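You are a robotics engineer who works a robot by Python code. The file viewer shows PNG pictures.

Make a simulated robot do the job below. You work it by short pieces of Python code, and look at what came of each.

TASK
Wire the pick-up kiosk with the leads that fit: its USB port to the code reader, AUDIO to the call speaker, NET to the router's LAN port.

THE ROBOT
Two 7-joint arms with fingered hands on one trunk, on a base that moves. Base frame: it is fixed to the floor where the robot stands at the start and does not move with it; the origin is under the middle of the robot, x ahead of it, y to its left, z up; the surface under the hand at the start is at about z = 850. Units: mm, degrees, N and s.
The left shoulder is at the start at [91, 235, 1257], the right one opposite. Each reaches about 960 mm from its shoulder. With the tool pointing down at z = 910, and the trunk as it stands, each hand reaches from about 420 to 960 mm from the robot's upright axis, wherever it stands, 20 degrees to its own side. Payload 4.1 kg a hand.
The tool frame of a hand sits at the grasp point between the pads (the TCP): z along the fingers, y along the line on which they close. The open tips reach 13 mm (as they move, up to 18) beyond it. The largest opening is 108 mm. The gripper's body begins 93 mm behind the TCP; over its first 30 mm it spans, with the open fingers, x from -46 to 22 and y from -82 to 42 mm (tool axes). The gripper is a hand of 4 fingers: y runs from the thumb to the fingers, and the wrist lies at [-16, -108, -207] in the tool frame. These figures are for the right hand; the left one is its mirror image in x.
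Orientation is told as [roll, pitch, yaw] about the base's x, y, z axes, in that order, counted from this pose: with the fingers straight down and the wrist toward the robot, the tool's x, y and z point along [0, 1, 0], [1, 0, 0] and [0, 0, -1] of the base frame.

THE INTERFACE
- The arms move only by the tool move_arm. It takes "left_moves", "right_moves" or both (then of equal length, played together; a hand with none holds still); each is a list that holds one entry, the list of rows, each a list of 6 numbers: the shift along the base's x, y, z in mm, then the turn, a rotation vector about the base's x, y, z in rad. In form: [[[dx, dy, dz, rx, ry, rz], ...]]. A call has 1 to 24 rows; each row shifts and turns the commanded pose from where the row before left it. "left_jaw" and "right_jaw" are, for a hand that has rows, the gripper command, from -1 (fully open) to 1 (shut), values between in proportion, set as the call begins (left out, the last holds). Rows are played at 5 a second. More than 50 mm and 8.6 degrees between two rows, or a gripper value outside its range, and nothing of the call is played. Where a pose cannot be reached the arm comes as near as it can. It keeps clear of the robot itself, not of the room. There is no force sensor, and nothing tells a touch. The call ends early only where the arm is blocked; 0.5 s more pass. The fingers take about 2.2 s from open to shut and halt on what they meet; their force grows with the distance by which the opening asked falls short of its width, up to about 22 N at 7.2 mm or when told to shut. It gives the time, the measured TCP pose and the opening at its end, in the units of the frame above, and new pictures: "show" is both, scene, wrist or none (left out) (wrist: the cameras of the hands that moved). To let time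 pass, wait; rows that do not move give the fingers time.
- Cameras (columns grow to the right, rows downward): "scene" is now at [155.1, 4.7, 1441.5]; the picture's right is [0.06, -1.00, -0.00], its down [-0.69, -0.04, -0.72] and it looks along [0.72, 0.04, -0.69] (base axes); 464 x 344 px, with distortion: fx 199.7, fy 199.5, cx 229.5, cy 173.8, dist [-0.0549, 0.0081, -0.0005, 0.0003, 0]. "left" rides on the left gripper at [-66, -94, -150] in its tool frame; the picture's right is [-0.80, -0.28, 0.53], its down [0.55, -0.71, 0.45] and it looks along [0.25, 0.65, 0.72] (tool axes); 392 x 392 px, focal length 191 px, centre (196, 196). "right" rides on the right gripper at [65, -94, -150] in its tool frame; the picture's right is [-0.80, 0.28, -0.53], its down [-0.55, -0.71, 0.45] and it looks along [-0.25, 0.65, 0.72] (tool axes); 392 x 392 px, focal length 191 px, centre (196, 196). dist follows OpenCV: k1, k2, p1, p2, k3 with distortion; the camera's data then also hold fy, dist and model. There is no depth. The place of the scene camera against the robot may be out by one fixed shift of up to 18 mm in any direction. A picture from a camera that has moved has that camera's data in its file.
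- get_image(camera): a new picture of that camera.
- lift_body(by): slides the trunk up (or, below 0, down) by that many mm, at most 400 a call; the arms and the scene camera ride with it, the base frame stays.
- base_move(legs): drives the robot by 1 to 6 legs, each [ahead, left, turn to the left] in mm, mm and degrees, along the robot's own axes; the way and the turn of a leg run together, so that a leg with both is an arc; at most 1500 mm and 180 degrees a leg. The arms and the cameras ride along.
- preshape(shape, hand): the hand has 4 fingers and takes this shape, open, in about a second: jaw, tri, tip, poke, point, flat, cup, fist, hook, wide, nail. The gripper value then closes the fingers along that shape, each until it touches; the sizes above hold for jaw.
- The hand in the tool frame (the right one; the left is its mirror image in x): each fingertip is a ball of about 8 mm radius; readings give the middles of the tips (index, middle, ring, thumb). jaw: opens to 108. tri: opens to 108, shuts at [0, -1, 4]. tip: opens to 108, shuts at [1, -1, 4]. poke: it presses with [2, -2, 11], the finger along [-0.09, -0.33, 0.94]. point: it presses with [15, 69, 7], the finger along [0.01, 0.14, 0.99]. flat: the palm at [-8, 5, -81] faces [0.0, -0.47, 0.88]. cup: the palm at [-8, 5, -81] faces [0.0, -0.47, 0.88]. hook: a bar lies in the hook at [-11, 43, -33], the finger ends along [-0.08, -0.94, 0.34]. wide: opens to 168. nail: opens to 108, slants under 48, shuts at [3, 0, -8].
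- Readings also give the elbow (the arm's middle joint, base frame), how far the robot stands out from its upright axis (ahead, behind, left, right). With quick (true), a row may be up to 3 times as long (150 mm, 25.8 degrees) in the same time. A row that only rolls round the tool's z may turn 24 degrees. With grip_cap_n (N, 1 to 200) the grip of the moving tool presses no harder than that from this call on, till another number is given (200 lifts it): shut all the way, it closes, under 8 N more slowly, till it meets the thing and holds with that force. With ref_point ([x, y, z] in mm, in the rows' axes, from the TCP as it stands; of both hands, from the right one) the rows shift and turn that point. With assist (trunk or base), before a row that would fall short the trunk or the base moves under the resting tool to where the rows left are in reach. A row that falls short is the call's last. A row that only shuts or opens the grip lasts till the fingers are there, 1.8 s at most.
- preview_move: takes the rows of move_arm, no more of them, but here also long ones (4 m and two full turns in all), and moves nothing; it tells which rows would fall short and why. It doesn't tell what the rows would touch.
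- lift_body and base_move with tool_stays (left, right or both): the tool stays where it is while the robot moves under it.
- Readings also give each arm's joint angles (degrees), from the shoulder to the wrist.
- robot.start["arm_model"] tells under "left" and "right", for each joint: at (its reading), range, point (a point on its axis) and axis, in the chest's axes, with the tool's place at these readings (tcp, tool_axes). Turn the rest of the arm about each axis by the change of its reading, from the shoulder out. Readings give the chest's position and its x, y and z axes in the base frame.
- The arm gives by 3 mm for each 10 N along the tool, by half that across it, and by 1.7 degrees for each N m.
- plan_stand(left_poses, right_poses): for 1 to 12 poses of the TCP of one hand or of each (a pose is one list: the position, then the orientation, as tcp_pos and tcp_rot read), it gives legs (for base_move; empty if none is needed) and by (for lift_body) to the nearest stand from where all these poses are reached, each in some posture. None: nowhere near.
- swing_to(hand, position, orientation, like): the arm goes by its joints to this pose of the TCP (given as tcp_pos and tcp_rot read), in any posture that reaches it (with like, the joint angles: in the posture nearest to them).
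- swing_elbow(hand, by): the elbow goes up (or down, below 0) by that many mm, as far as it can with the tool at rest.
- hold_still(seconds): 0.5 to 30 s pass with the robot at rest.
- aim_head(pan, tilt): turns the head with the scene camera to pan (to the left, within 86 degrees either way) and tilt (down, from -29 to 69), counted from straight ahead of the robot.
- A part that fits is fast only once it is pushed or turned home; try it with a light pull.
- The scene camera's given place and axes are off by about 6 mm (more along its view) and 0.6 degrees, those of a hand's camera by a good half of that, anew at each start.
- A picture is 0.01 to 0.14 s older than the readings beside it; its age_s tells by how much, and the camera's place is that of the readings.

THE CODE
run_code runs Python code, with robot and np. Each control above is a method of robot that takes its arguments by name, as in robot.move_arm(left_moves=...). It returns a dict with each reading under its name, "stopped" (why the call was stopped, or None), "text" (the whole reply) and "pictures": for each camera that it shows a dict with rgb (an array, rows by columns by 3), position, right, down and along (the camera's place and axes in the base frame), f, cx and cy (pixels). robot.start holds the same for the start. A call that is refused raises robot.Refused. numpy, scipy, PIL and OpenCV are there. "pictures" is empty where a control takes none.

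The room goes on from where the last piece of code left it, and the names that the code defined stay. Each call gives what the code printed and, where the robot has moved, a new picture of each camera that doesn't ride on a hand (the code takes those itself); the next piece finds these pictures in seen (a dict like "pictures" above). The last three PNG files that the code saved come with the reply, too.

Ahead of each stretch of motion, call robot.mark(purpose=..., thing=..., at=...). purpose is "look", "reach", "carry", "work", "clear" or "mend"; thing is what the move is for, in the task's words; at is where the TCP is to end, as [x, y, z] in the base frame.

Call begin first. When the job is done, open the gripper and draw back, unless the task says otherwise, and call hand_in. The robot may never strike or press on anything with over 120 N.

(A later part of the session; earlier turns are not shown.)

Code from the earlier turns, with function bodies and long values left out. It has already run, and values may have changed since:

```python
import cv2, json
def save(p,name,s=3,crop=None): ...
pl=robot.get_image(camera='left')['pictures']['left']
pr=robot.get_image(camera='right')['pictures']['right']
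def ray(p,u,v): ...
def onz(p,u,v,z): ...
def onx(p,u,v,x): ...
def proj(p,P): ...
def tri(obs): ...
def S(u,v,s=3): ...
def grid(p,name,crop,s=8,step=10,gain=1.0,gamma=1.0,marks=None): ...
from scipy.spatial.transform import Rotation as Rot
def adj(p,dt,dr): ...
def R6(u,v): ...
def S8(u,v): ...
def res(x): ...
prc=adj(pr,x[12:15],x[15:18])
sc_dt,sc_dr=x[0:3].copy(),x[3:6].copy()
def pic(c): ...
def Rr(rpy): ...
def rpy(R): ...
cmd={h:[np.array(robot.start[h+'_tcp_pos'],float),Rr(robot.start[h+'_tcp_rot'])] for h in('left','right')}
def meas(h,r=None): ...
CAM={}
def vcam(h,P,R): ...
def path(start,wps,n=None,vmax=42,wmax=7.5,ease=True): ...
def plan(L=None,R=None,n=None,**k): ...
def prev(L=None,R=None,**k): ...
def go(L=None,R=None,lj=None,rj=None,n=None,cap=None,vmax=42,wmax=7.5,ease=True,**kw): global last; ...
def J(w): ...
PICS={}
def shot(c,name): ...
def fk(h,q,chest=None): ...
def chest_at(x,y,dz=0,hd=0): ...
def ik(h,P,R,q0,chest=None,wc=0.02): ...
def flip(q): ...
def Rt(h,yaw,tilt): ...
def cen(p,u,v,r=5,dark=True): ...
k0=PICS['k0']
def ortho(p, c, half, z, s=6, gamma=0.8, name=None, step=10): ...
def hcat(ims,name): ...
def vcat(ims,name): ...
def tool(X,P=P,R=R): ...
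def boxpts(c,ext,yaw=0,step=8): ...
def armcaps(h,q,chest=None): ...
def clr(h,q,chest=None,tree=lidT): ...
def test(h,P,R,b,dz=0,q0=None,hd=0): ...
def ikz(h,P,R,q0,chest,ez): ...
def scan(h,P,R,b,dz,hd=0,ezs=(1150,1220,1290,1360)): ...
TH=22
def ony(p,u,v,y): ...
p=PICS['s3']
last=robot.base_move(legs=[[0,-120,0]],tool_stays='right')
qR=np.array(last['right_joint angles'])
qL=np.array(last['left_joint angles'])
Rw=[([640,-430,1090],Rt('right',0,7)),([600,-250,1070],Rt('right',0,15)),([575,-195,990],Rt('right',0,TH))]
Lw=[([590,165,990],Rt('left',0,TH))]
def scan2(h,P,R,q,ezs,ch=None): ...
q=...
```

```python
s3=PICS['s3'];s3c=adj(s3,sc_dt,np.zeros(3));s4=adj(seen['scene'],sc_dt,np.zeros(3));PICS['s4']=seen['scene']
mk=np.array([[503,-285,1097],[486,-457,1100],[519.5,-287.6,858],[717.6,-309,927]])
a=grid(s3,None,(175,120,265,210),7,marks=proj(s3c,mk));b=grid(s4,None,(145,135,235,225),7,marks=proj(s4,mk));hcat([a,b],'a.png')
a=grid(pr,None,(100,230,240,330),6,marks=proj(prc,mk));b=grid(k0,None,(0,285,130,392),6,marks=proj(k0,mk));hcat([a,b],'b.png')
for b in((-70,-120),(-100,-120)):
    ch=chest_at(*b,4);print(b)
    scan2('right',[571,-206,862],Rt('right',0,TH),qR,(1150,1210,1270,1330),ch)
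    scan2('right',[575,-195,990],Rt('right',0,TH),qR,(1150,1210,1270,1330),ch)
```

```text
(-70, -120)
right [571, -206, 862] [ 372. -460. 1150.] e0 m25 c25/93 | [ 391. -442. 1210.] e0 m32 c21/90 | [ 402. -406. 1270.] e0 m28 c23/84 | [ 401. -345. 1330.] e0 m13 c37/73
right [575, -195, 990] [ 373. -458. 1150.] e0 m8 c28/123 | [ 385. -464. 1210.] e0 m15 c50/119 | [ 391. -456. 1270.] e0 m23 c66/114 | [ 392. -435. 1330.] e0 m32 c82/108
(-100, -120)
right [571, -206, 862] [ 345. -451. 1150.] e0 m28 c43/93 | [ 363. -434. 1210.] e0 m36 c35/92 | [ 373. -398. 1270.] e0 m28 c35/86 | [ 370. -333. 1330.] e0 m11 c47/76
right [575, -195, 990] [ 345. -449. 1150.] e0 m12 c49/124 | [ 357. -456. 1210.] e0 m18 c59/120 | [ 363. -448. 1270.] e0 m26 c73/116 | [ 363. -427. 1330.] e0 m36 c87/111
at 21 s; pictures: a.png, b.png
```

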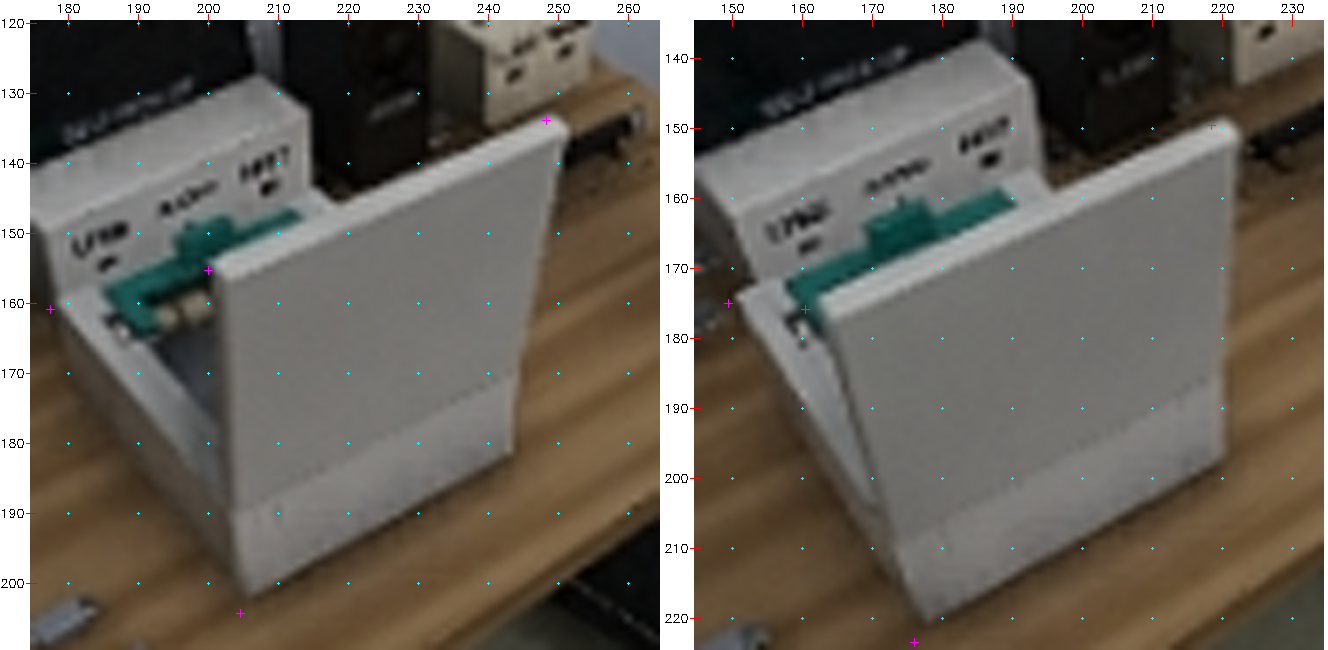

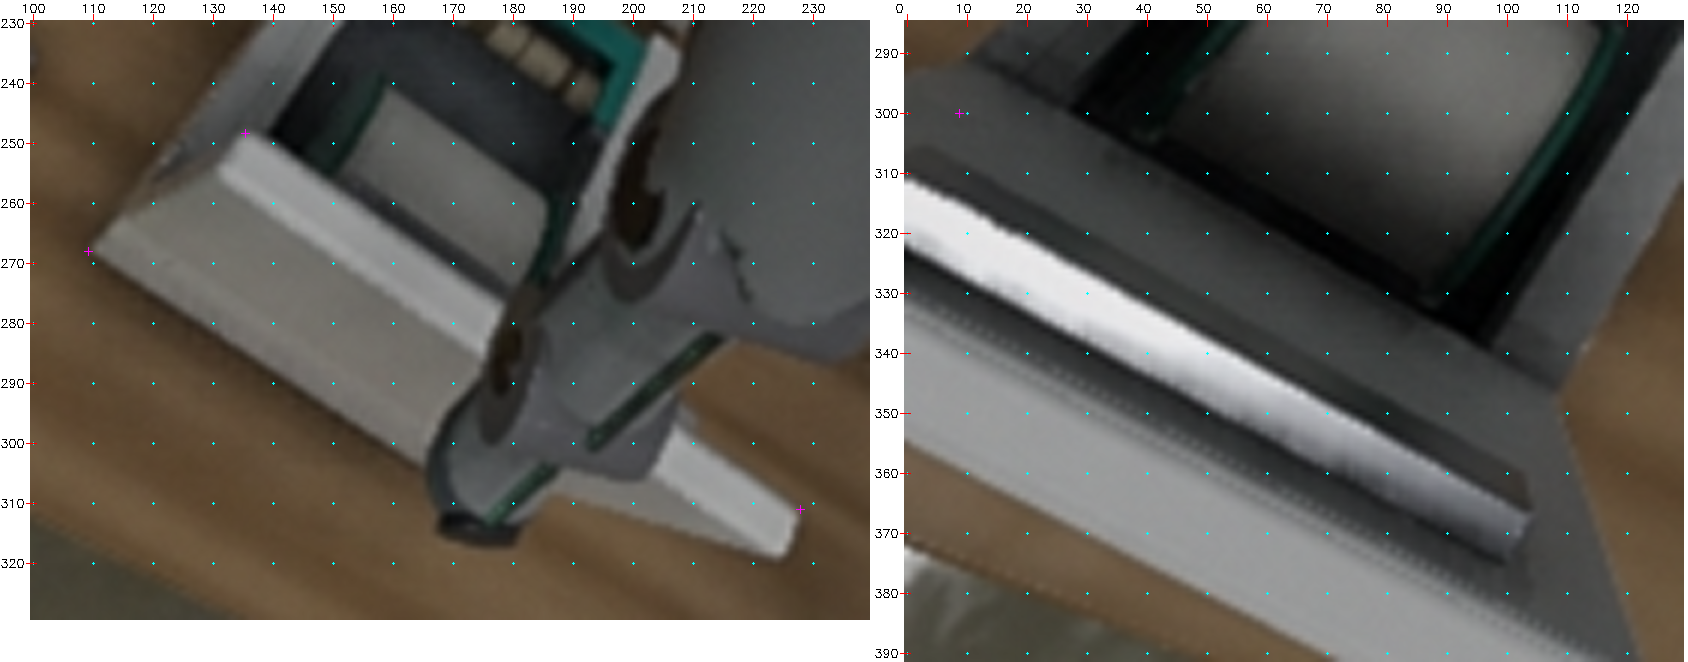

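```python
robot.mark(purpose='reach',thing='USB lead',at=[571,-206,862])
last=robot.base_move(legs=[[-90,0,0]],tool_stays='both')
print(last['robot x, y, heading'],last['stopped'],last['right_elbow'],last['left_elbow'])
for h in('left','right'): cmd[h]=list(meas(h))
pv=prev(L=Lw,R=Rw)
if 'short' not in pv['text']:
    go(L=Lw,R=Rw)
    print(last['text']);print(clr('right',last['right_joint angles']))
    hcat([cv2.resize(shot('left','l2')['rgb'],None,fx=2,fy=2),cv2.resize(shot('right','r2')['rgb'],None,fx=2,fy=2)],'a.png')
```

```text
[-88.2, -121.7, -0.0] None [219.8, -666.0, 1199.7] [316.5, 329.0, 1269.6]
11 every row is in reach
left fingertips at the last pose, as now bent (base frame): [[609.0, 163.0, 998.0], [584.0, 156.0, 1042.0], [581.0, 169.0, 1057.0], [567.0, 163.0, 1000.0]]
right fingertips at the last pose, as now bent (base frame): [[594.0, -191.0, 996.0], [569.0, -185.0, 1041.0], [565.0, -198.0, 1056.0], [552.0, -192.0, 999.0]]
left n 11 pos [587.9 168.3 993.5] rot [21.7, 0.1, 0.0] err [-2.1  3.3  3.5] [-0.3  0.1  0. ] w 24.7
right n 11 pos [ 575.3 -194.2  990.5] rot [-21.7, -0.2, 0.0] err [0.3 0.8 0.5] [ 0.3 -0.2  0. ] w 25.6
time: 26.6
left_tcp_pos: [587.9, 168.3, 993.5]
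left_tcp_rot: [21.7, 0.1, 0.0]
left_width: 24.7
left_shape: nail
left_fingertips: [[-0.4, 20.5, -6.7], [8.9, -3.6, -51.1], [26.0, -6.8, -59.9], [0.3, -22.3, -9.2]]
left_joint angles: [54.6, 55.4, -59.6, 113.0, 32.0, -91.1, 57.4]
left_elbow: [265.3, 374.0, 1157.8]
right_tcp_pos: [575.3, -194.2, 990.5]
right_tcp_rot: [-21.7, -0.2, 0.0]
right_width: 25.6
right_shape: nail
right_fingertips: [[2.0, 21.6, -6.9], [-9.2, -4.1, -51.3], [-27.1, -8.5, -60.8], [-0.5, -20.8, -9.0]]
right_joint angles: [66.7, 30.3, -69.3, 104.8, 31.6, -105.5, 70.7]
right_elbow: [352.0, -454.9, 1147.6]
left joints allow a turn about the tool's z of: [220.0, -40.0]
right joints allow a turn about the tool's z of: [130.0, -160.0]
trunk travel left (down, up): [-754.0, 186.0]
robot x, y, heading: [-88.1, -121.7, -0.0]
stands out: [741.0, 289.0, 565.0, 391.0]
chest position: [-85.9, -119.9, 1248.4]
chest axes: [[1.0, -0.0006, -0.0045], [0.0006, 1.0, -0.0007], [0.0045, 0.0007, 1.0]]
head pan, tilt: [-42.0, 44.0]
[69, 45, 126, 82, 89, 129]
at 27 s; pictures: scene, a.png
```

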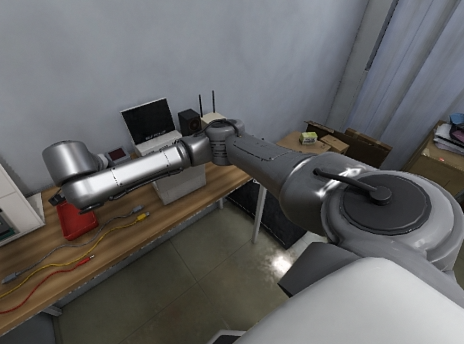

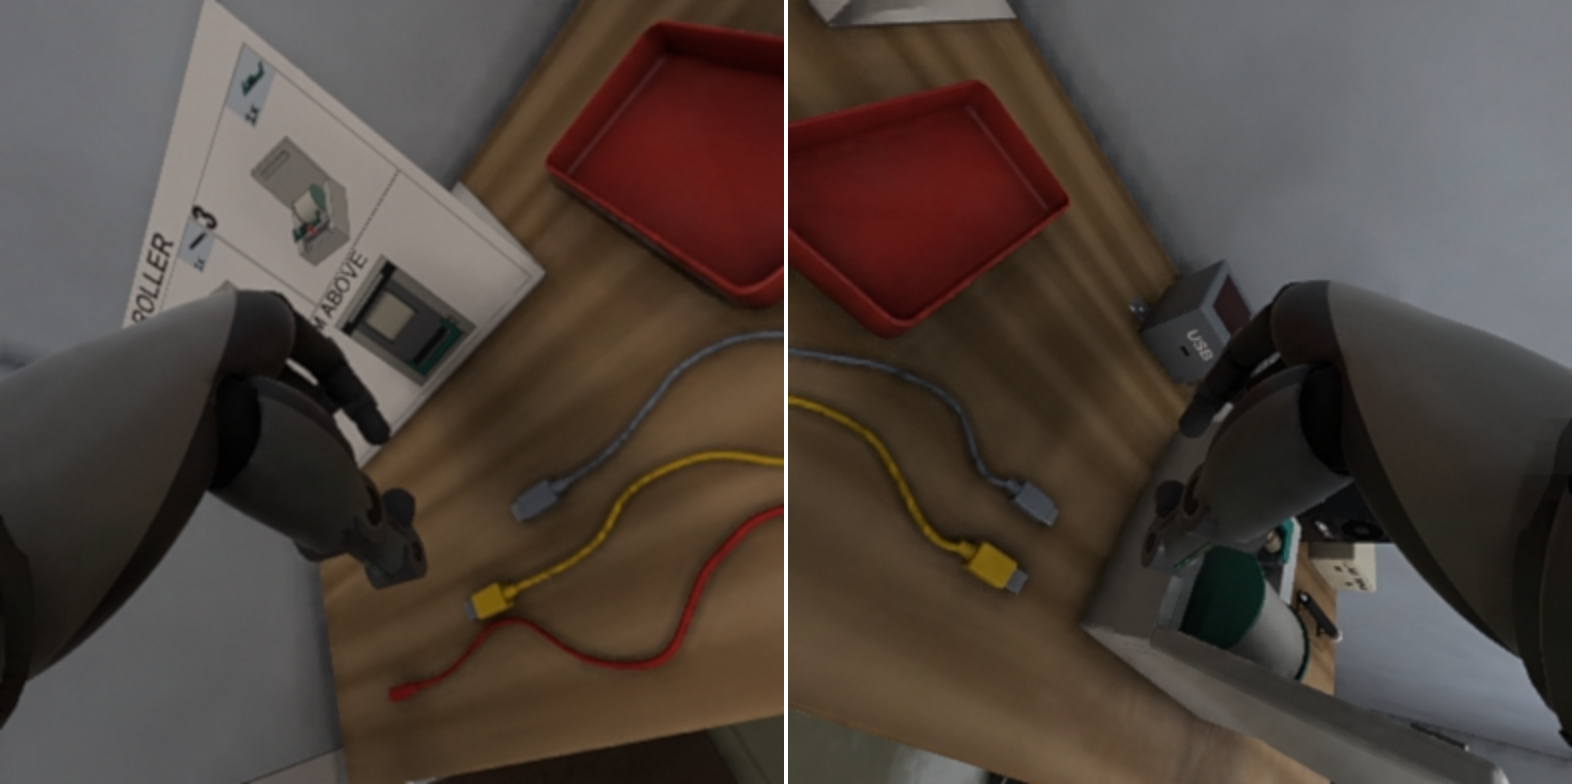

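```python
def sync():
    for h in('left','right'): cmd[h]=list(meas(h))
sync()
l2,r2=PICS['l2'],PICS['r2']
hcat([ortho(l2,(565,205),(45,70),866,6,.6),ortho(r2,(550,-200),(45,40),866,6,.6)],'a.png')
hcat([grid(l2,None,(225,220,305,320),8,gamma=.6),grid(r2,None,(70,225,150,305),8,gamma=.6)],'b.png');
```

```text
at 27 s; pictures: a.png, b.png
```

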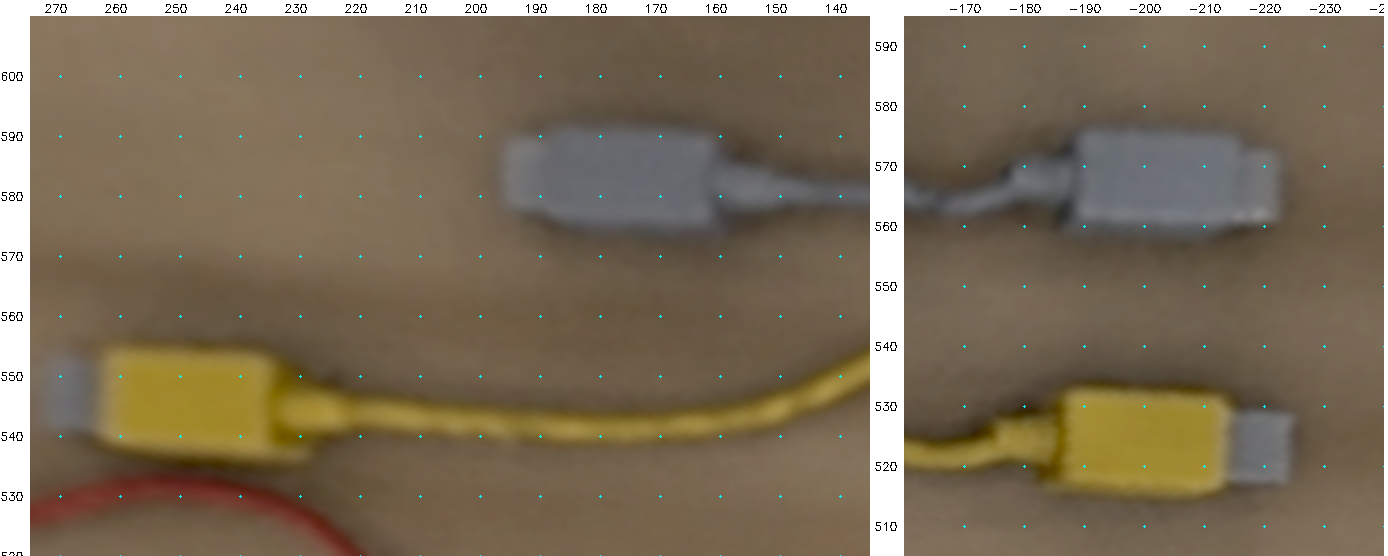

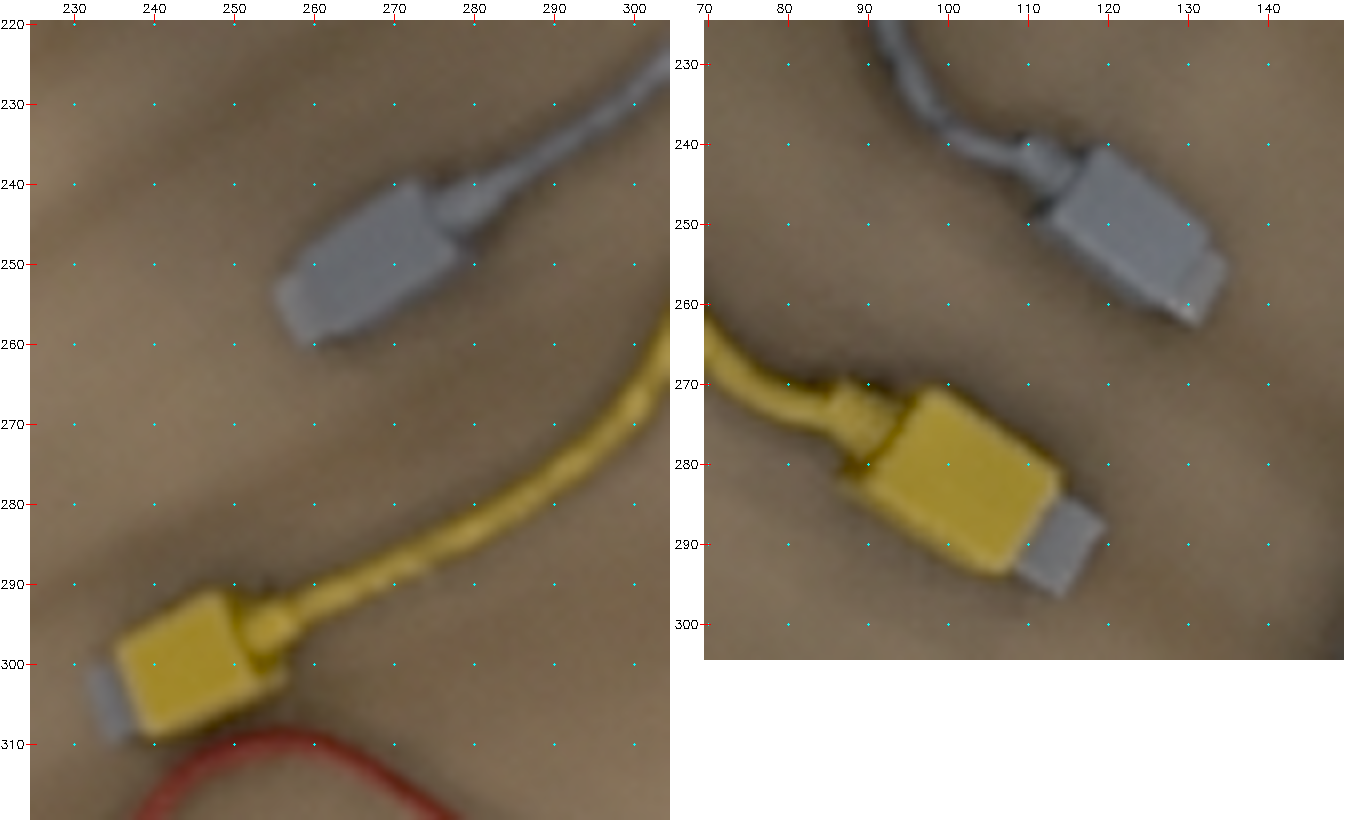

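```python
def Gt(h): return np.array([1.5 if h=='right' else -1.5,0,-8.5])
def tcp_for(h,G,R,g=None): return np.array(G,float)-R@(Gt(h) if g is None else g)
RL=Rt('left',-2.3,TH);RR=Rt('right',-1.6,TH)
PL=tcp_for('left',[583.3,174.5,892],RL);PR=tcp_for('right',[568.5,-201.5,892],RR)
q=ik('right',PR,RR,np.array(last['right_joint angles']))[0];print(clr('right',q),fk('right',q)[2][3])
go(L=[(PL,RL)],R=[(PR,RR)],vmax=30)
print(clr('right',last['right_joint angles']),last['right_elbow'],last['left_elbow'])
l3=shot('left','l3');r3=shot('right','r3')
def tips(h):
    P,R=meas(h);return P+np.array(last[h+'_fingertips'])[[0,3]]@R.T
print(tips('left'),tips('right'))
hcat([grid(l3,None,(160,190,260,300),7,gamma=.6,marks=proj(l3,tips('left'))),grid(r3,None,(130,190,230,300),7,gamma=.6,marks=proj(r3,tips('right')))],'b.png');
hcat([ortho(l3,(575,180),(35,45),866,7,.6),ortho(r3,(555,-200),(45,45),866,7,.6)],'a.png');
```

```text
[75, 36, 96, 70, 78, 107] [ 361.3 -452.6 1178.1]
left n 5 pos [582.6 180.7 883.9] rot [22.4, 0.0, -2.2] err [-0.9  1.6 -0.8] [ 0.4 -0.   0.1] w 25.0
right n 5 pos [ 567.6 -207.9  883.5] rot [-22.2, 0.2, -1.4] err [-0.8 -1.8 -1.2] [-0.2  0.2  0.2] w 25.6
[85, 55, 97, 69, 76, 107] [327.2, -459.0, 1094.2] [241.7, 370.1, 1107.6]
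[[603.  177.  889.9]
 [560.2 178.3 892.5]] [[ 589.3 -204.   889.1]
 [ 546.9 -204.5  892.1]]
at 28 s; pictures: scene, b.png, a.png
```

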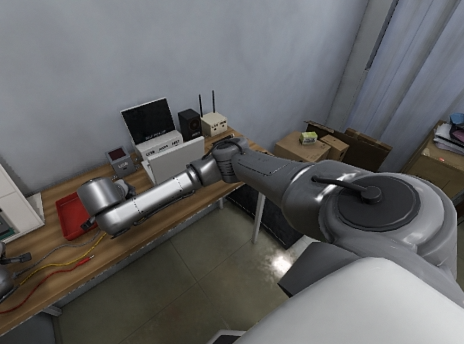

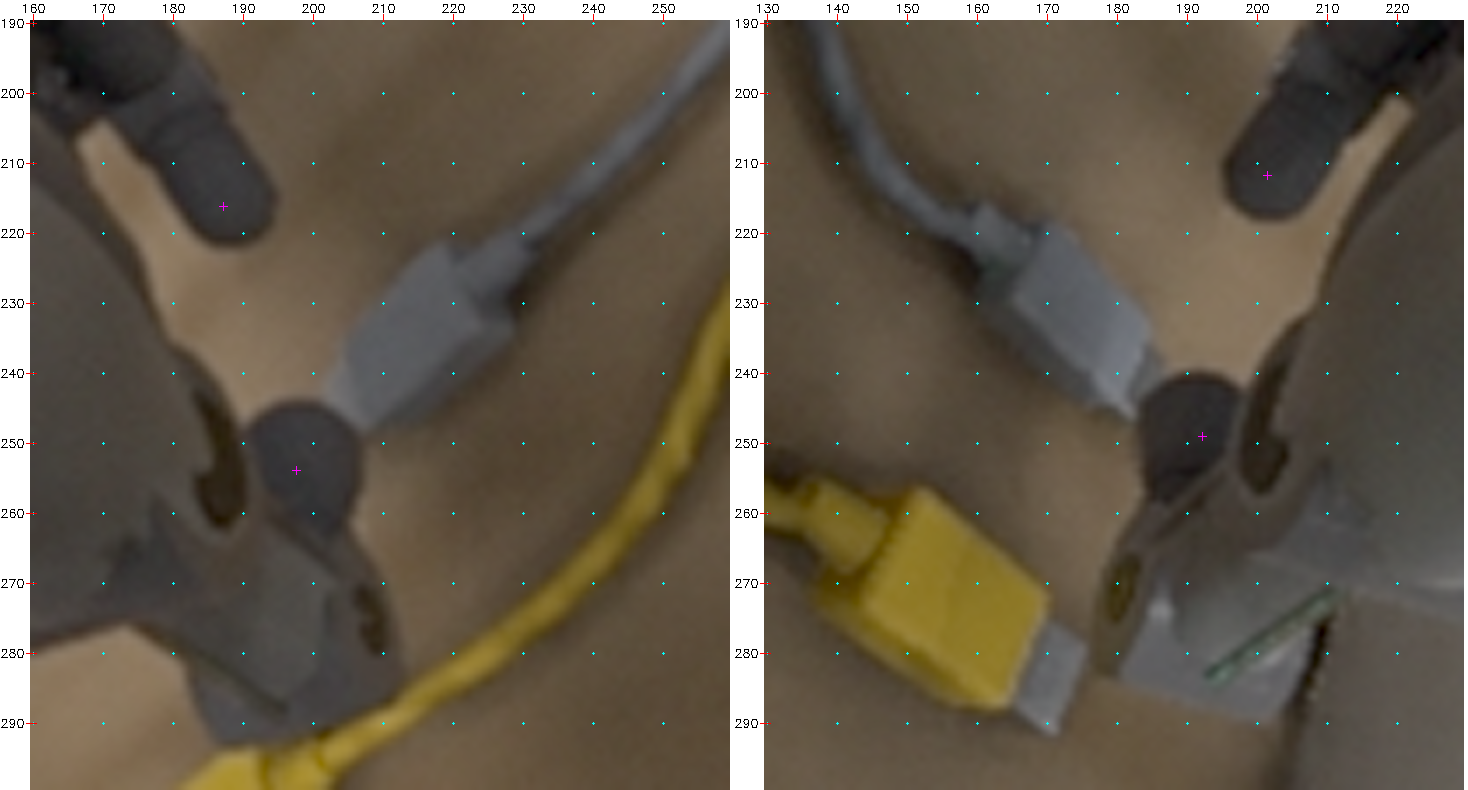

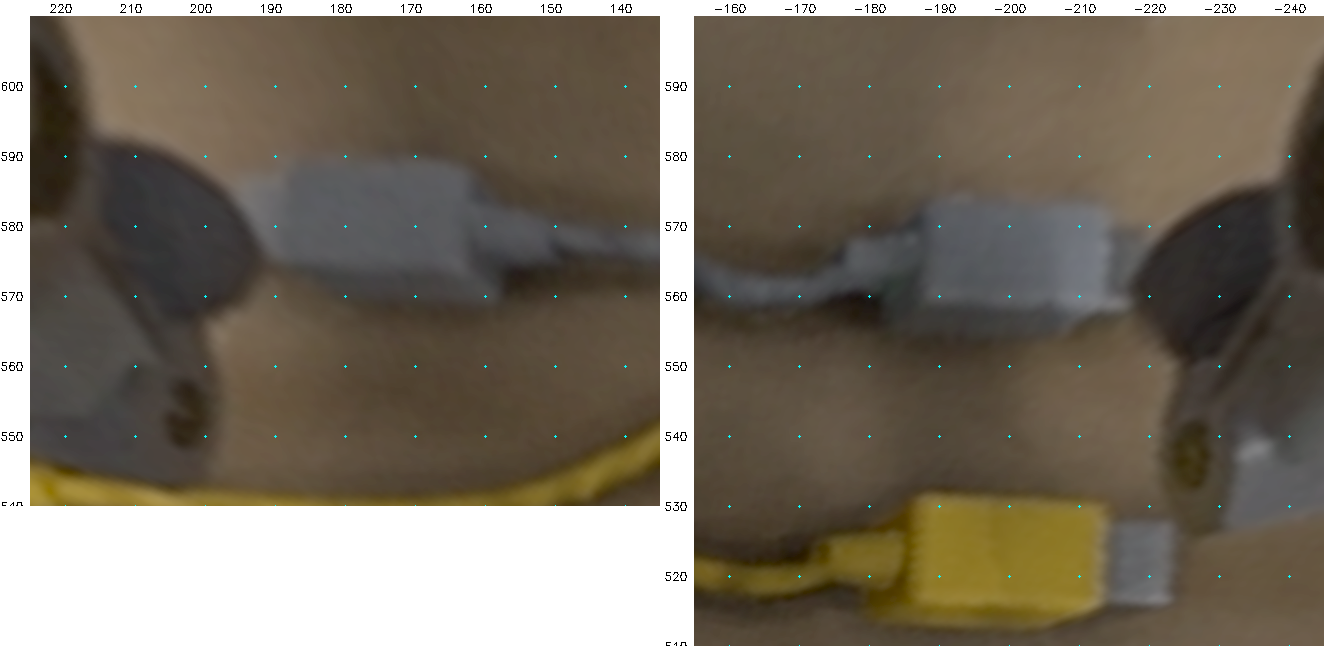

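```python
C={'gR':[((171.8,218.5),(119,239.8)),((165,229.5),(112.8,248.8)),((185.3,233.3),(133,252)),((178.7,243.5),(127.3,260))],
'yR':[((152,256),(97.8,270.3)),((143.2,273),(90.5,283)),((170.3,272),(114.3,281)),((163,288.3),(107.3,293.6))],
'gL':[((218.7,221),(272.6,239)),((224,232.3),(277.6,248.3)),((204.3,236),(258,250)),((209,246.5),(262.5,259))]}
for n,cs in C.items():
    a,b,c=(r3,r2,pr) if n[1]=='R' else (l3,l2,pl)
    X=[tri([(a,*u),(b,*v)]) for u,v in cs]
    print(n,[(x[0].round(1).tolist(),x[1][0]) for x in X],np.mean([x[0] for x in X],0))
def top(p,c,half,z,s=2):
    hx,hy=half
    xs=c[0]+hx-(np.arange(int(2*hx*s))+.5)/s;ys=c[1]+hy-(np.arange(int(2*hy*s))+.5)/s
    X,Y=np.meshgrid(xs,ys,indexing='ij');uv=proj(p,np.c_[X.ravel(),Y.ravel(),np.full(X.size,z)]).astype(np.float32)
    g=p['rgb'].astype(np.float32)
    return cv2.remap(g,uv[:,0].reshape(X.shape),uv[:,1].reshape(X.shape),cv2.INTER_CUBIC)
def ncc(a,b):
    a=a-cv2.GaussianBlur(a,(0,0),14);b=b-cv2.GaussianBlur(b,(0,0),14);a=cv2.GaussianBlur(a,(0,0),2);b=cv2.GaussianBlur(b,(0,0),2)
    return (a*b).sum()/np.sqrt((a*a).sum()*(b*b).sum())
for nm,a,b,c,hf in(('R cord',r3,r2,(550,-140),(45,25)),('R cord0',r3,pr,(550,-140),(45,25)),('L cord',l3,l2,(565,120),(40,25)),('L cord0',l3,pl,(565,120),(40,25))):
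    zs=np.arange(845,870,.5);v=[ncc(top(a,c,hf,z),top(b,c,hf,z)) for z in zs];print(nm,zs[np.argmax(v)],round(max(v),2))
```

```text
gR [([575.9, -190.5, 864.6], 1.0), ([563.3, -191.4, 860.8], 0.8), ([576.0, -219.2, 861.4], 0.2), ([564.8, -221.1, 855.1], 0.2)] [ 570.  -205.6  860.4]
yR [([532.5, -187.8, 864.8], 0.4), ([518.9, -191.3, 858.7], 0.3), ([531.3, -214.6, 864.5], 0.9), ([516.8, -216.3, 861.2], 0.6)] [ 524.9 -202.5  862.3]
gL [([590.6, 162.8, 863.2], 1.2), ([577.3, 164.3, 862.1], 1.0), ([591.3, 190.4, 862.9], 0.3), ([578.4, 191.7, 861.3], 0.1)] [584.4 177.3 862.4]
R cord 853.0 0.85
R cord0 849.0 0.7
L cord 857.0 0.88
L cord0 856.5 0.71
at 28 s; pictures: none, as the robot has not moved
```

```python
sync()
PL=tcp_for('left',[584,175.5,863],RL);PR=tcp_for('right',[569.3,-203,863],RR)
go(L=[(PL,RL)],R=[(PR,RR)],vmax=12)
print(tips('left'),tips('right'),last['left_fingertips'],last['right_fingertips'])
def both(n,gamma=.6):
    l=shot('left','l'+n);r=shot('right','r'+n)
    hcat([grid(l,None,(160,190,250,280),8,gamma=gamma,marks=proj(l,tips('left'))),grid(r,None,(140,190,230,280),8,gamma=gamma,marks=proj(r,tips('right')))],'b.png');return l,r
l4,r4=both('4')
hcat([ortho(l4,(580,180),(35,40),862,7,.6),ortho(r4,(560,-200),(40,40),862,7,.6)],'a.png');
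```

```text
left n 4 pos [584.3 176.5 854.8] rot [21.5, -0.1, -2.6] err [ 0.1 -3.6 -0.9] [-0.5 -0.1 -0.3] w 25.0
right n 4 pos [ 567.3 -206.8  856.8] rot [-22.0, -0.1, -1.7] err [-1.9  0.8  1.1] [-0.  -0.1 -0.1] w 25.6
[[604.6 172.7 860.9]
 [561.9 174.4 863.4]] [[ 589.  -203.   862.5]
 [ 546.6 -203.3  865.3]] [[-0.4, 20.5, -6.7], [8.9, -3.6, -51.1], [26.0, -6.8, -59.9], [0.3, -22.3, -9.2]] [[2.0, 21.6, -6.9], [-9.2, -4.1, -51.3], [-27.1, -8.5, -60.8], [-0.5, -20.8, -9.0]]
at 29 s; pictures: scene, b.png, a.png
```

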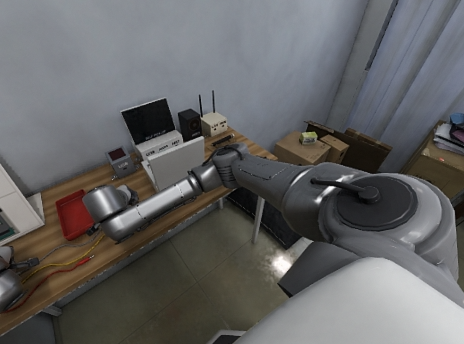

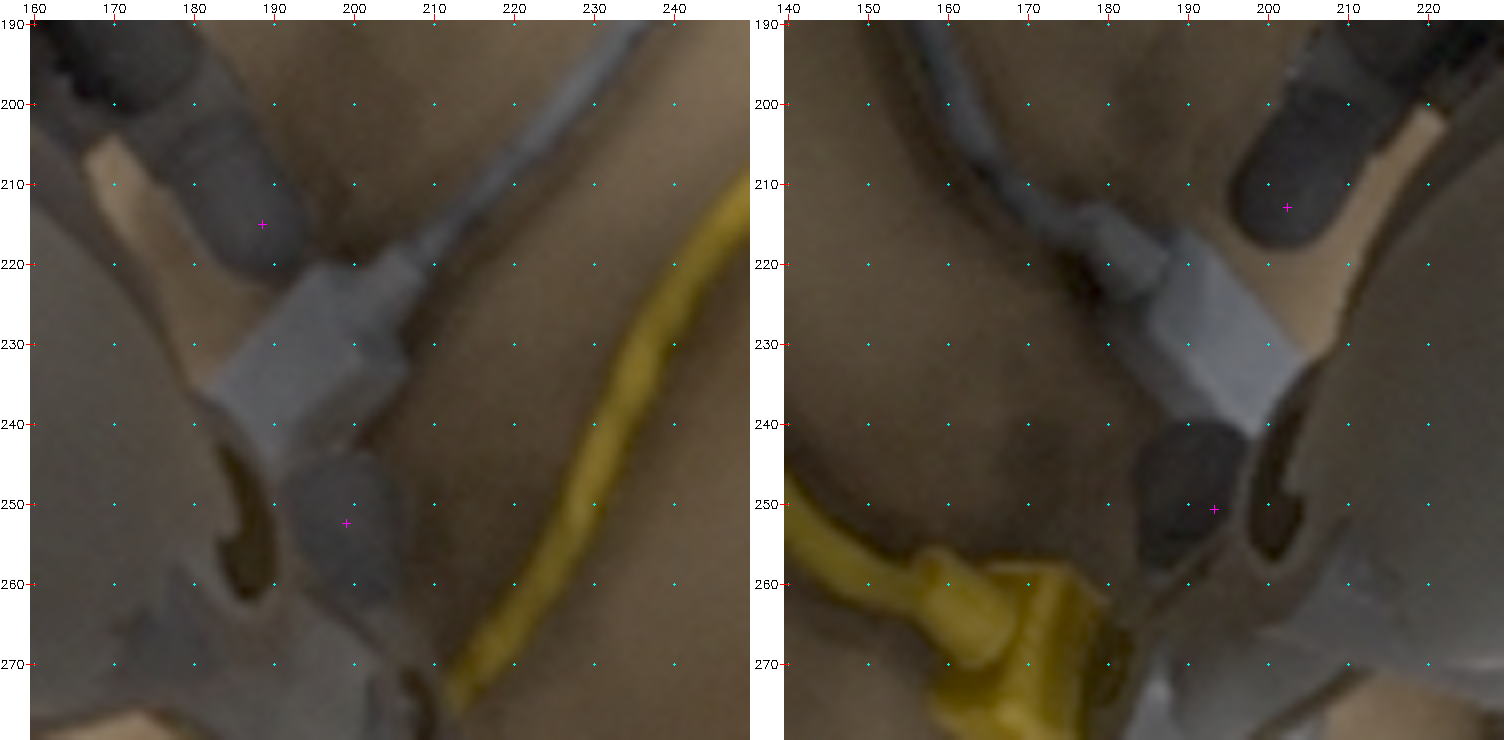

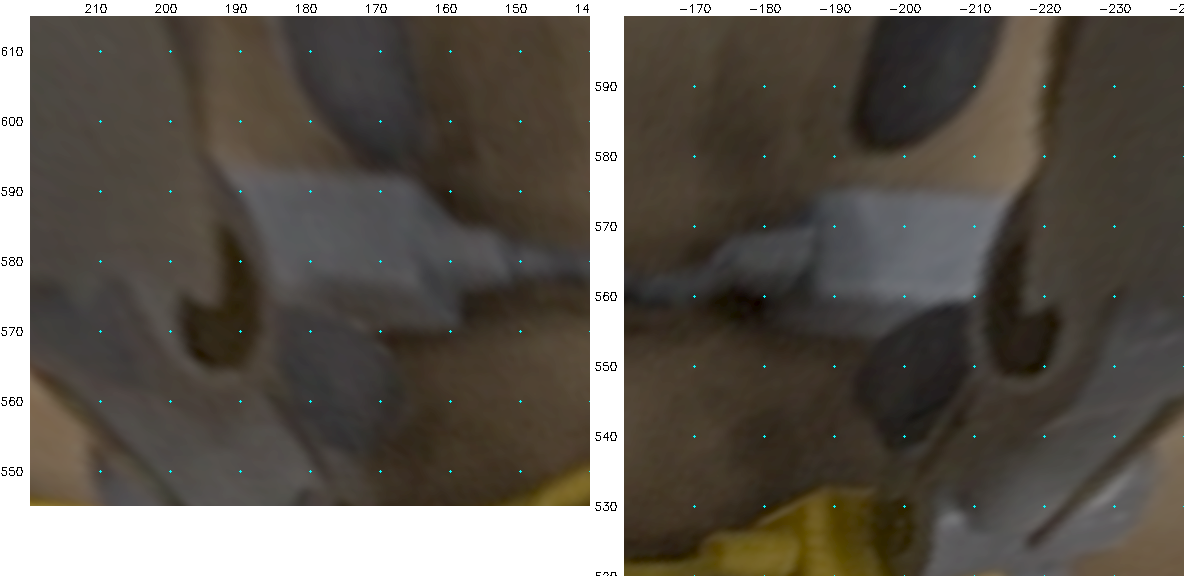

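```python
def tcp_of(p,h):
    t,A=CAM[h];B=np.c_[p['right'],p['down'],p['along']];R=B@np.linalg.inv(A);return p['position']-R@t,R
for n,p in PICS.items():
    if p.get('cam') in('left','right'):
        h=p['cam'];P,R=tcp_of(p,h);Pm,Rm=p['state'][h]
        print(n,P-Pm,np.degrees(Rot.from_matrix(R@Rm.T).as_rotvec()).round(2).tolist(),p['age_s'])
for i in range(2):
    for h in('left','right'):
        r=robot.get_image(camera=h);print(h,tcp_of(r['pictures'][h],h)[0],r['taken'])
print(r['text'])
```

```text
k0 [-2.7 -0.1  1.5] [0.0, -0.01, 0.04] 0.024
k1 [-0.9  0.3  0.7] [0.1, -0.07, -0.05] 0.019
l1 [0.5 1.5 0.3] [-0.02, -0.04, -0.03] 0.047
r1 [-0.8  1.   0.8] [-0.22, -0.12, -0.07] 0.032
l2 [ 0.1 -1.1 -0.3] [0.04, -0.05, -0.06] 0.027
r2 [-1.  -0.3 -0.1] [-0.09, -0.07, -0.11] 0.033
l3 [ 1.2 -0.1 -0.3] [0.02, -0.0, -0.02] 0.023
r3 [-1.6 -0.3  1.4] [-0.06, -0.05, 0.0] 0.029
l4 [0.5 0.8 1.1] [0.16, -0.12, -0.04] 0.036
r4 [-0.5  0.6  0.3] [-0.05, -0.16, 0.05] 0.042
left [584.8 177.3 855.9] 
right [ 566.8 -206.2  857.1] 
left [584.8 177.3 855.9] 
right [ 566.8 -206.2  857.1] 
taken
at 29 s; pictures: none, as the robot has not moved
```

```python
def recam():
    for h in('left','right'):
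        ts=[];As=[]
        for n,p in PICS.items():
            if p.get('cam')==h and n not in('l1','r1'):
                P,R=p['state'][h];ts.append(R.T@(p['position']-P));As.append(R.T@np.c_[p['right'],p['down'],p['along']])
        CAM[h]=(np.mean(ts,0),Rot.from_matrix(np.array(As)).mean().as_matrix());print(h,CAM[h][0].round(2).tolist(),len(ts))
recam()
def nudge(h,d=(0,0,0),rv=(0,0,0),about=None):
    P,R=cmd[h];dR=Rot.from_rotvec(np.radians(rv)).as_matrix();g=Gt(h) if about is None else np.array(about)
    R2=dR@R;return [(P+R@g+np.array(d)-R2@g,R2)]
go(L=nudge('left',(0,1,-3),(0,-1.5,0)),R=nudge('right',(0,2.5,-4.5),(0,-1.5,0)),n=2)
print(tips('left'),tips('right'),last['left_fingertips'],last['right_fingertips'])
l5,r5=both('5')
```

```text
left [-66.85, -94.2, -150.6] 3
right [64.42, -94.96, -150.99] 5
left n 2 pos [584.1 177.2 852.5] rot [21.8, -1.6, -2.7] err [-0.3 -3.9 -0.2] [-0.3 -0.1 -0.4] w 25.5
right n 2 pos [ 569.  -204.6  857.4] rot [-22.2, -0.9, -1.8] err [-0.4  0.5  6.2] [-0.2  0.6 -0.2] w 26.1
[[604.7 171.7 859.2]
 [561.4 175.1 860.5]] [[ 590.6 -200.8  863.4]
 [ 548.2 -201.   865.6]] [[-1.9, 21.0, -7.3], [8.9, -3.6, -51.1], [26.0, -6.8, -59.9], [0.3, -22.3, -9.2]] [[2.0, 21.6, -6.9], [-9.2, -4.1, -51.3], [-27.1, -8.5, -60.8], [-0.5, -20.8, -9.0]]
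at 31 s; pictures: scene, b.png
```

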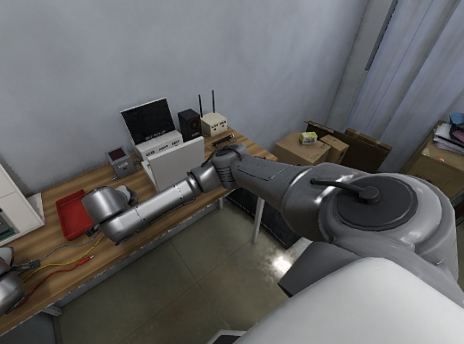

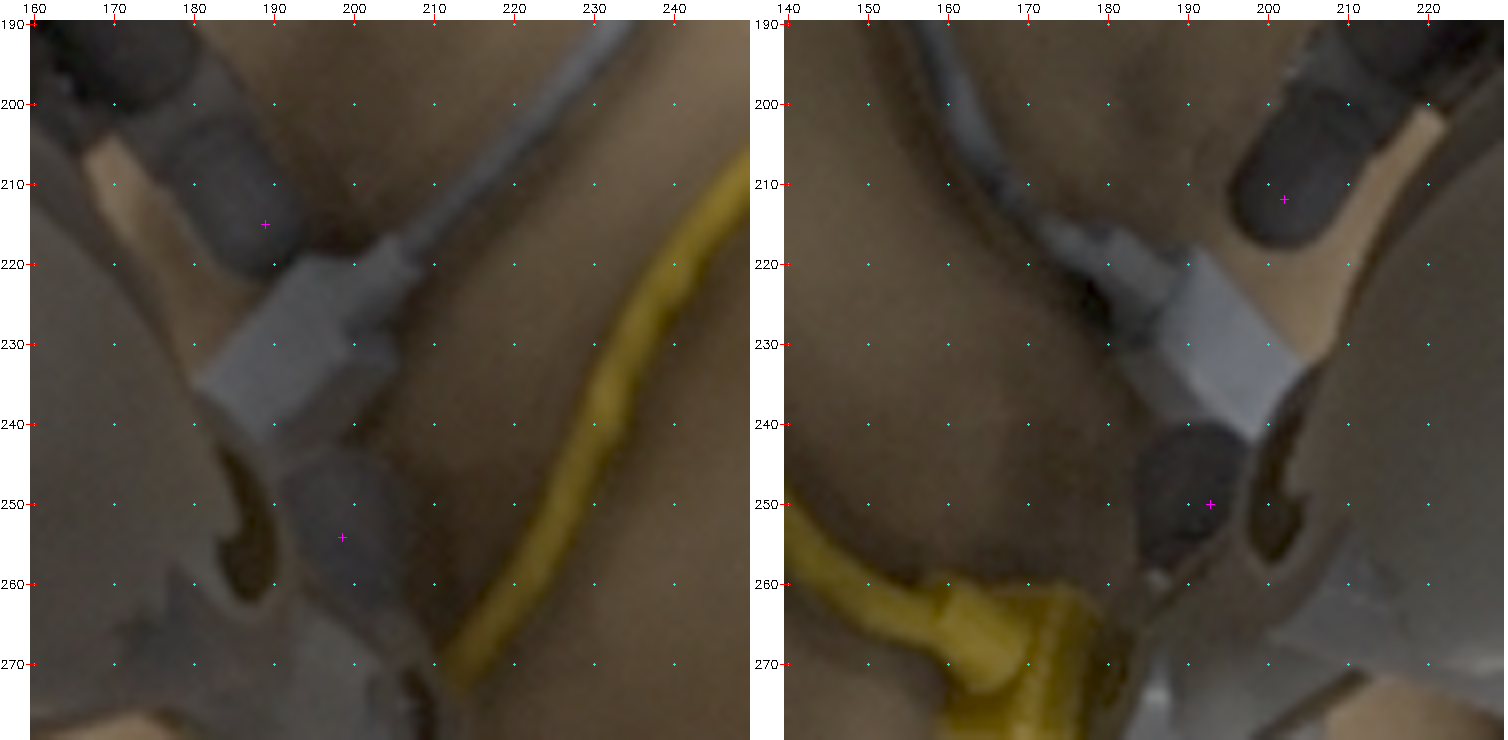

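```python
print(last['text']);print(clr('right',last['right_joint angles']))
for a,b,r_ in armcaps('right',last['right_joint angles']): print(a,b,r_)
print(robot.preview_move(right_moves=[[[0,0,-2,0,0,0]]])['text'])
save(r5,'r.png',3);save(pic('scene'),'s.png',3)
```

```text
time: 30.9
left_tcp_pos: [584.1, 177.2, 852.5]
left_tcp_rot: [21.8, -1.6, -2.7]
left_width: 25.5
left_shape: nail
left_fingertips: [[-1.9, 21.0, -7.3], [8.9, -3.6, -51.1], [26.0, -6.8, -59.9], [0.3, -22.3, -9.2]]
left_joint angles: [43.8, 51.2, -66.2, 103.2, 16.6, -76.0, 60.4]
left_elbow: [235.3, 368.0, 1090.7]
right_tcp_pos: [569.0, -204.6, 857.4]
right_tcp_rot: [-22.2, -0.9, -1.8]
right_width: 26.1
right_shape: nail
right_fingertips: [[2.0, 21.6, -6.9], [-9.2, -4.1, -51.3], [-27.1, -8.5, -60.8], [-0.5, -20.8, -9.0]]
right_joint angles: [57.9, 27.5, -78.1, 96.0, 20.9, -95.3, 75.9]
right_elbow: [325.3, -451.2, 1081.0]
left joints allow a turn about the tool's z of: [220.0, -160.0]
right joints allow a turn about the tool's z of: [110.0, -150.0]
trunk travel left (down, up): [-754.0, 186.0]
robot x, y, heading: [-88.1, -121.7, -0.0]
stands out: [736.0, 289.0, 562.0, 393.0]
chest position: [-87.1, -119.1, 1248.6]
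chest axes: [[1.0, -0.0007, -0.0031], [0.0007, 1.0, -0.0006], [0.0031, 0.0006, 1.0]]
head pan, tilt: [-42.0, 44.0]
[90, 57, 100, 72, 79, 110]
[  -3.6 -354.7 1259. ] [ 323.7 -449.9 1081.8] 60
[ 349.9 -461.3 1067.9] [ 406.9 -136.1 1014.4] 52
[ 396.9 -135.8 1005.9] [ 456.4 -137.8 1056.6] 48
[ 456.4 -137.8 1056.6] [ 505.1 -162.6  994.8] 48
[ 505.1 -162.6  994.8] [ 575.3 -178.   963.8] 36
[ 474.8 -148.4 1032. ] [469.9 -76.2 980.7] 24
every row is in reach
right fingertips at the last pose, as now bent (base frame): [[589.0, -201.0, 856.0], [563.0, -194.0, 901.0], [558.0, -207.0, 916.0], [547.0, -201.0, 858.0]]
at 31 s; pictures: scene, r.png, s.png
```

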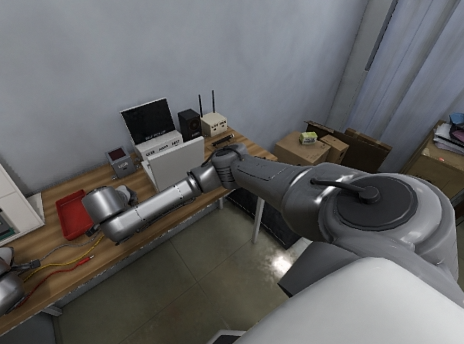

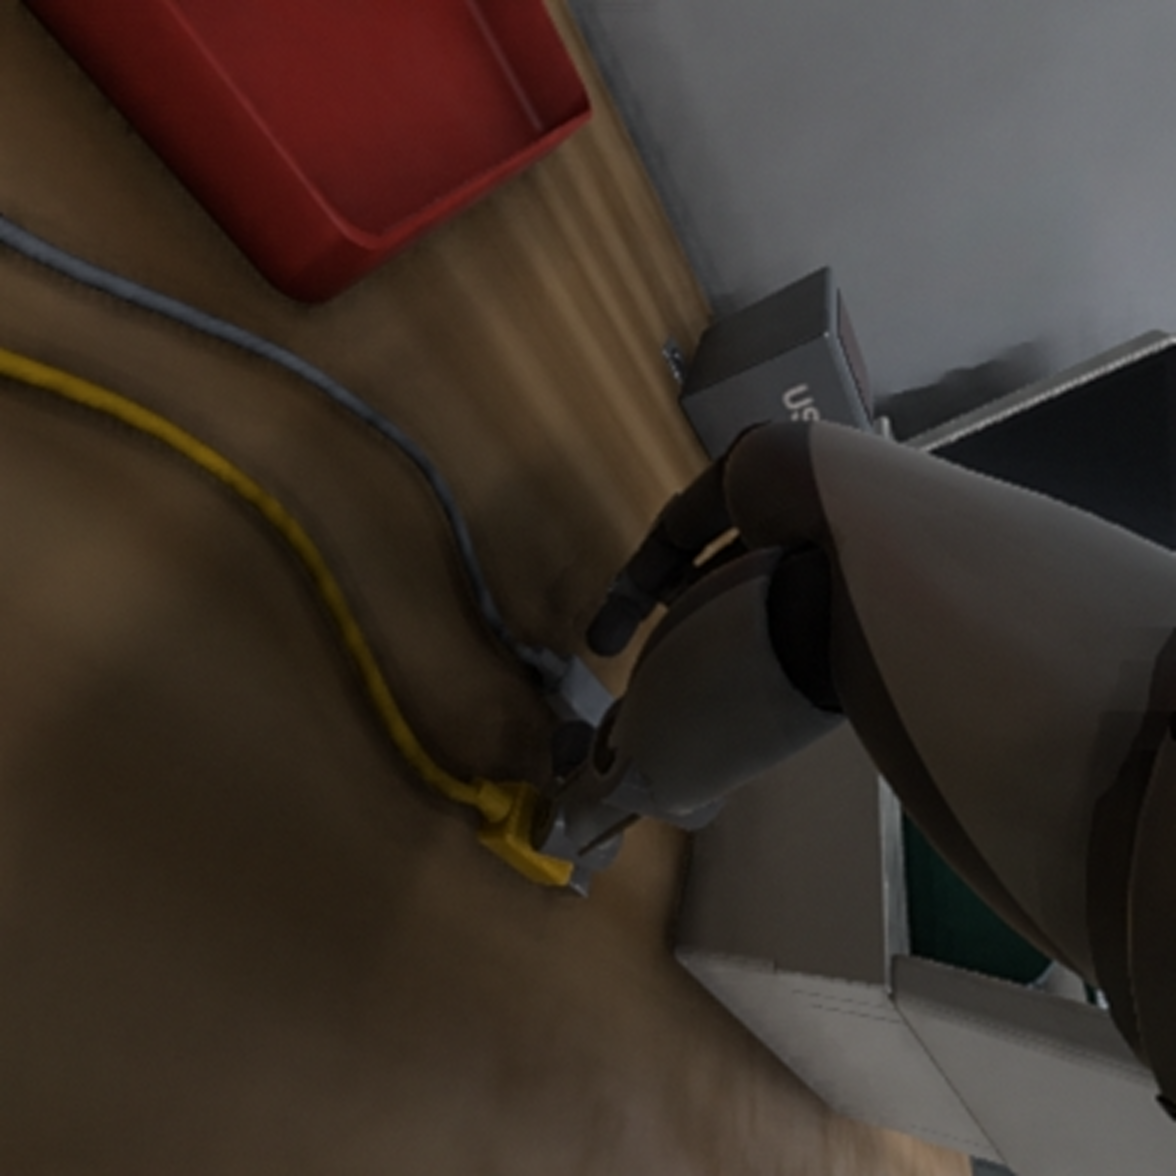

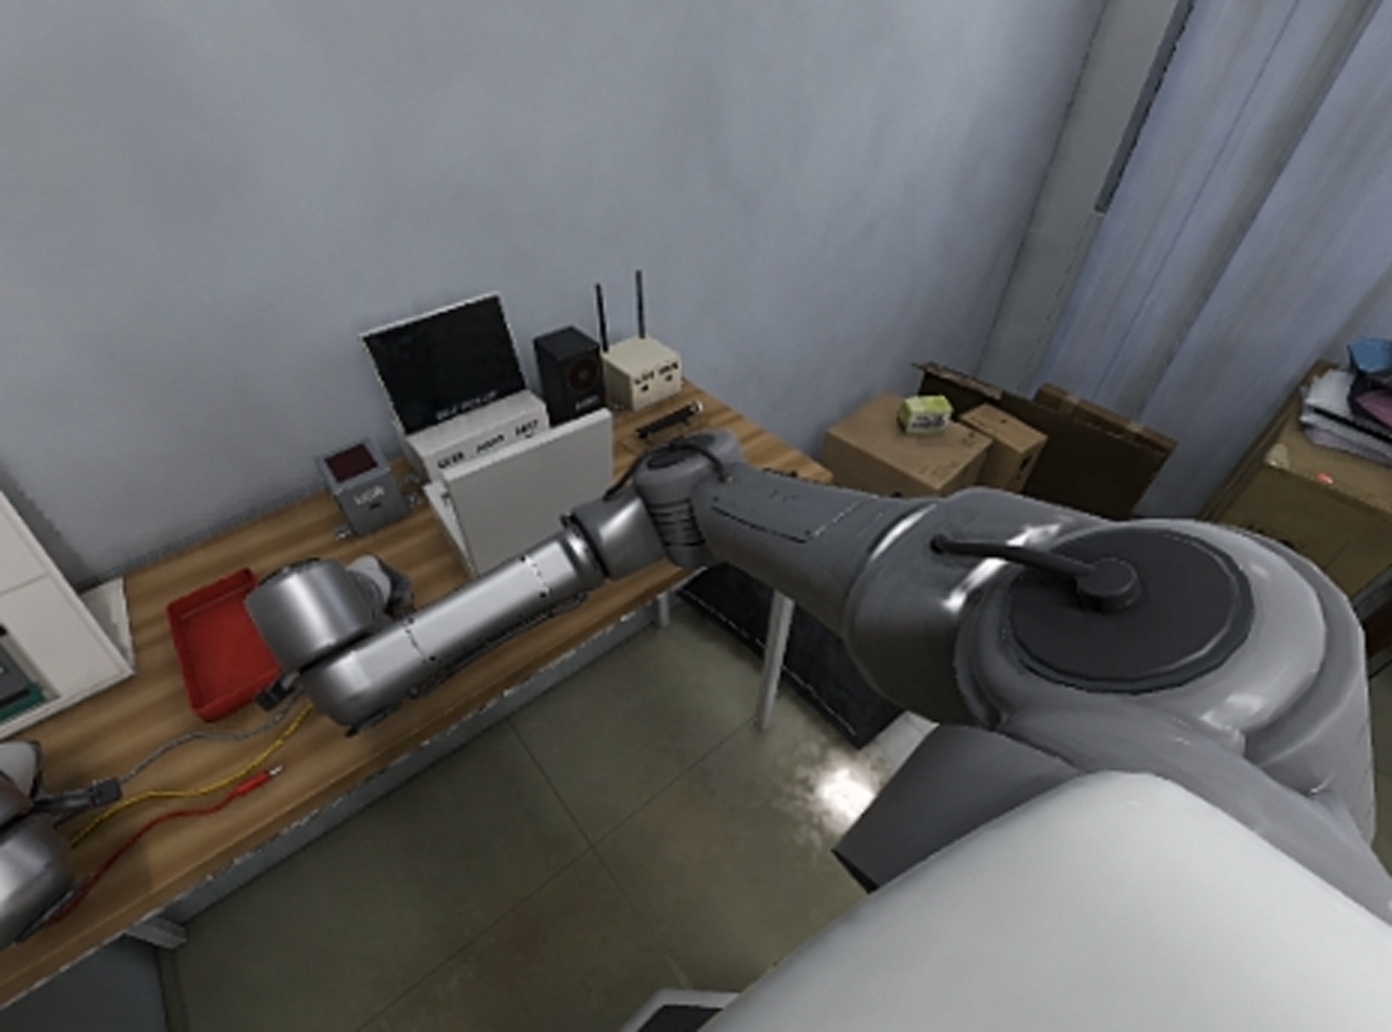

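```python
robot.mark(purpose='mend',thing='USB plug clear of the yellow plug',at=[591,-205,852])
P,R=cmd['right']
rows=[[0,0,7.5,0,0,0],[6,0,0,0,0,0],[8,0,0,0,0,0],[6,0,-1,0,0,0],[2,0,-3,0,0,0],[0,0,-3,0,0,0]]
def raw(L=None,R=None,**kw):
    global last
    a={}
    for h,rows in(('left',L),('right',R)):
        if rows is not None: a[h+'_moves']=[[list(map(float,r_))+[0.]*(6-len(r_)) for r_ in rows]]
    last=robot.move_arm(**a,**kw)
    if last['stopped']: print('STOPPED',last['text'])
    for h in('left','right'):
        if h+'_moves' in a:
            for r_ in a[h+'_moves'][0]:
                cmd[h]=[cmd[h][0]+np.array(r_[:3]),Rot.from_rotvec(r_[3:]).as_matrix()@cmd[h][1]]
            if last['stopped']: cmd[h]=list(meas(h))
            P,Rm=meas(h);print(h,'pos',P,'rot',last[h+'_tcp_rot'],'err',P-cmd[h][0],np.degrees(Rot.from_matrix(Rm@cmd[h][1].T).as_rotvec()),'w',last[h+'_width'],np.array(last[h+'_fingertips'])[[0,3]].tolist())
    return last
raw(R=rows)
print(tips('right'))
r6=shot('right','r6')
hcat([grid(r6,None,(130,190,230,300),7,gamma=.6,marks=proj(r6,tips('right'))),ortho(r6,(570,-195),(55,45),861,7,.6)],'a.png');
```

```text
right pos [ 589.4 -204.8  852.9] rot [-22.1, -1.6, -1.6] err [-2.   0.3  1.2] [-0.1 -0.1 -0. ] w 26.9 [[2.0, 21.6, -6.9], [-0.5, -22.4, -8.9]]
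[[ 610.9 -201.   859.1]
 [ 566.9 -201.3  860.7]]
at 33 s; pictures: scene, a.png
```

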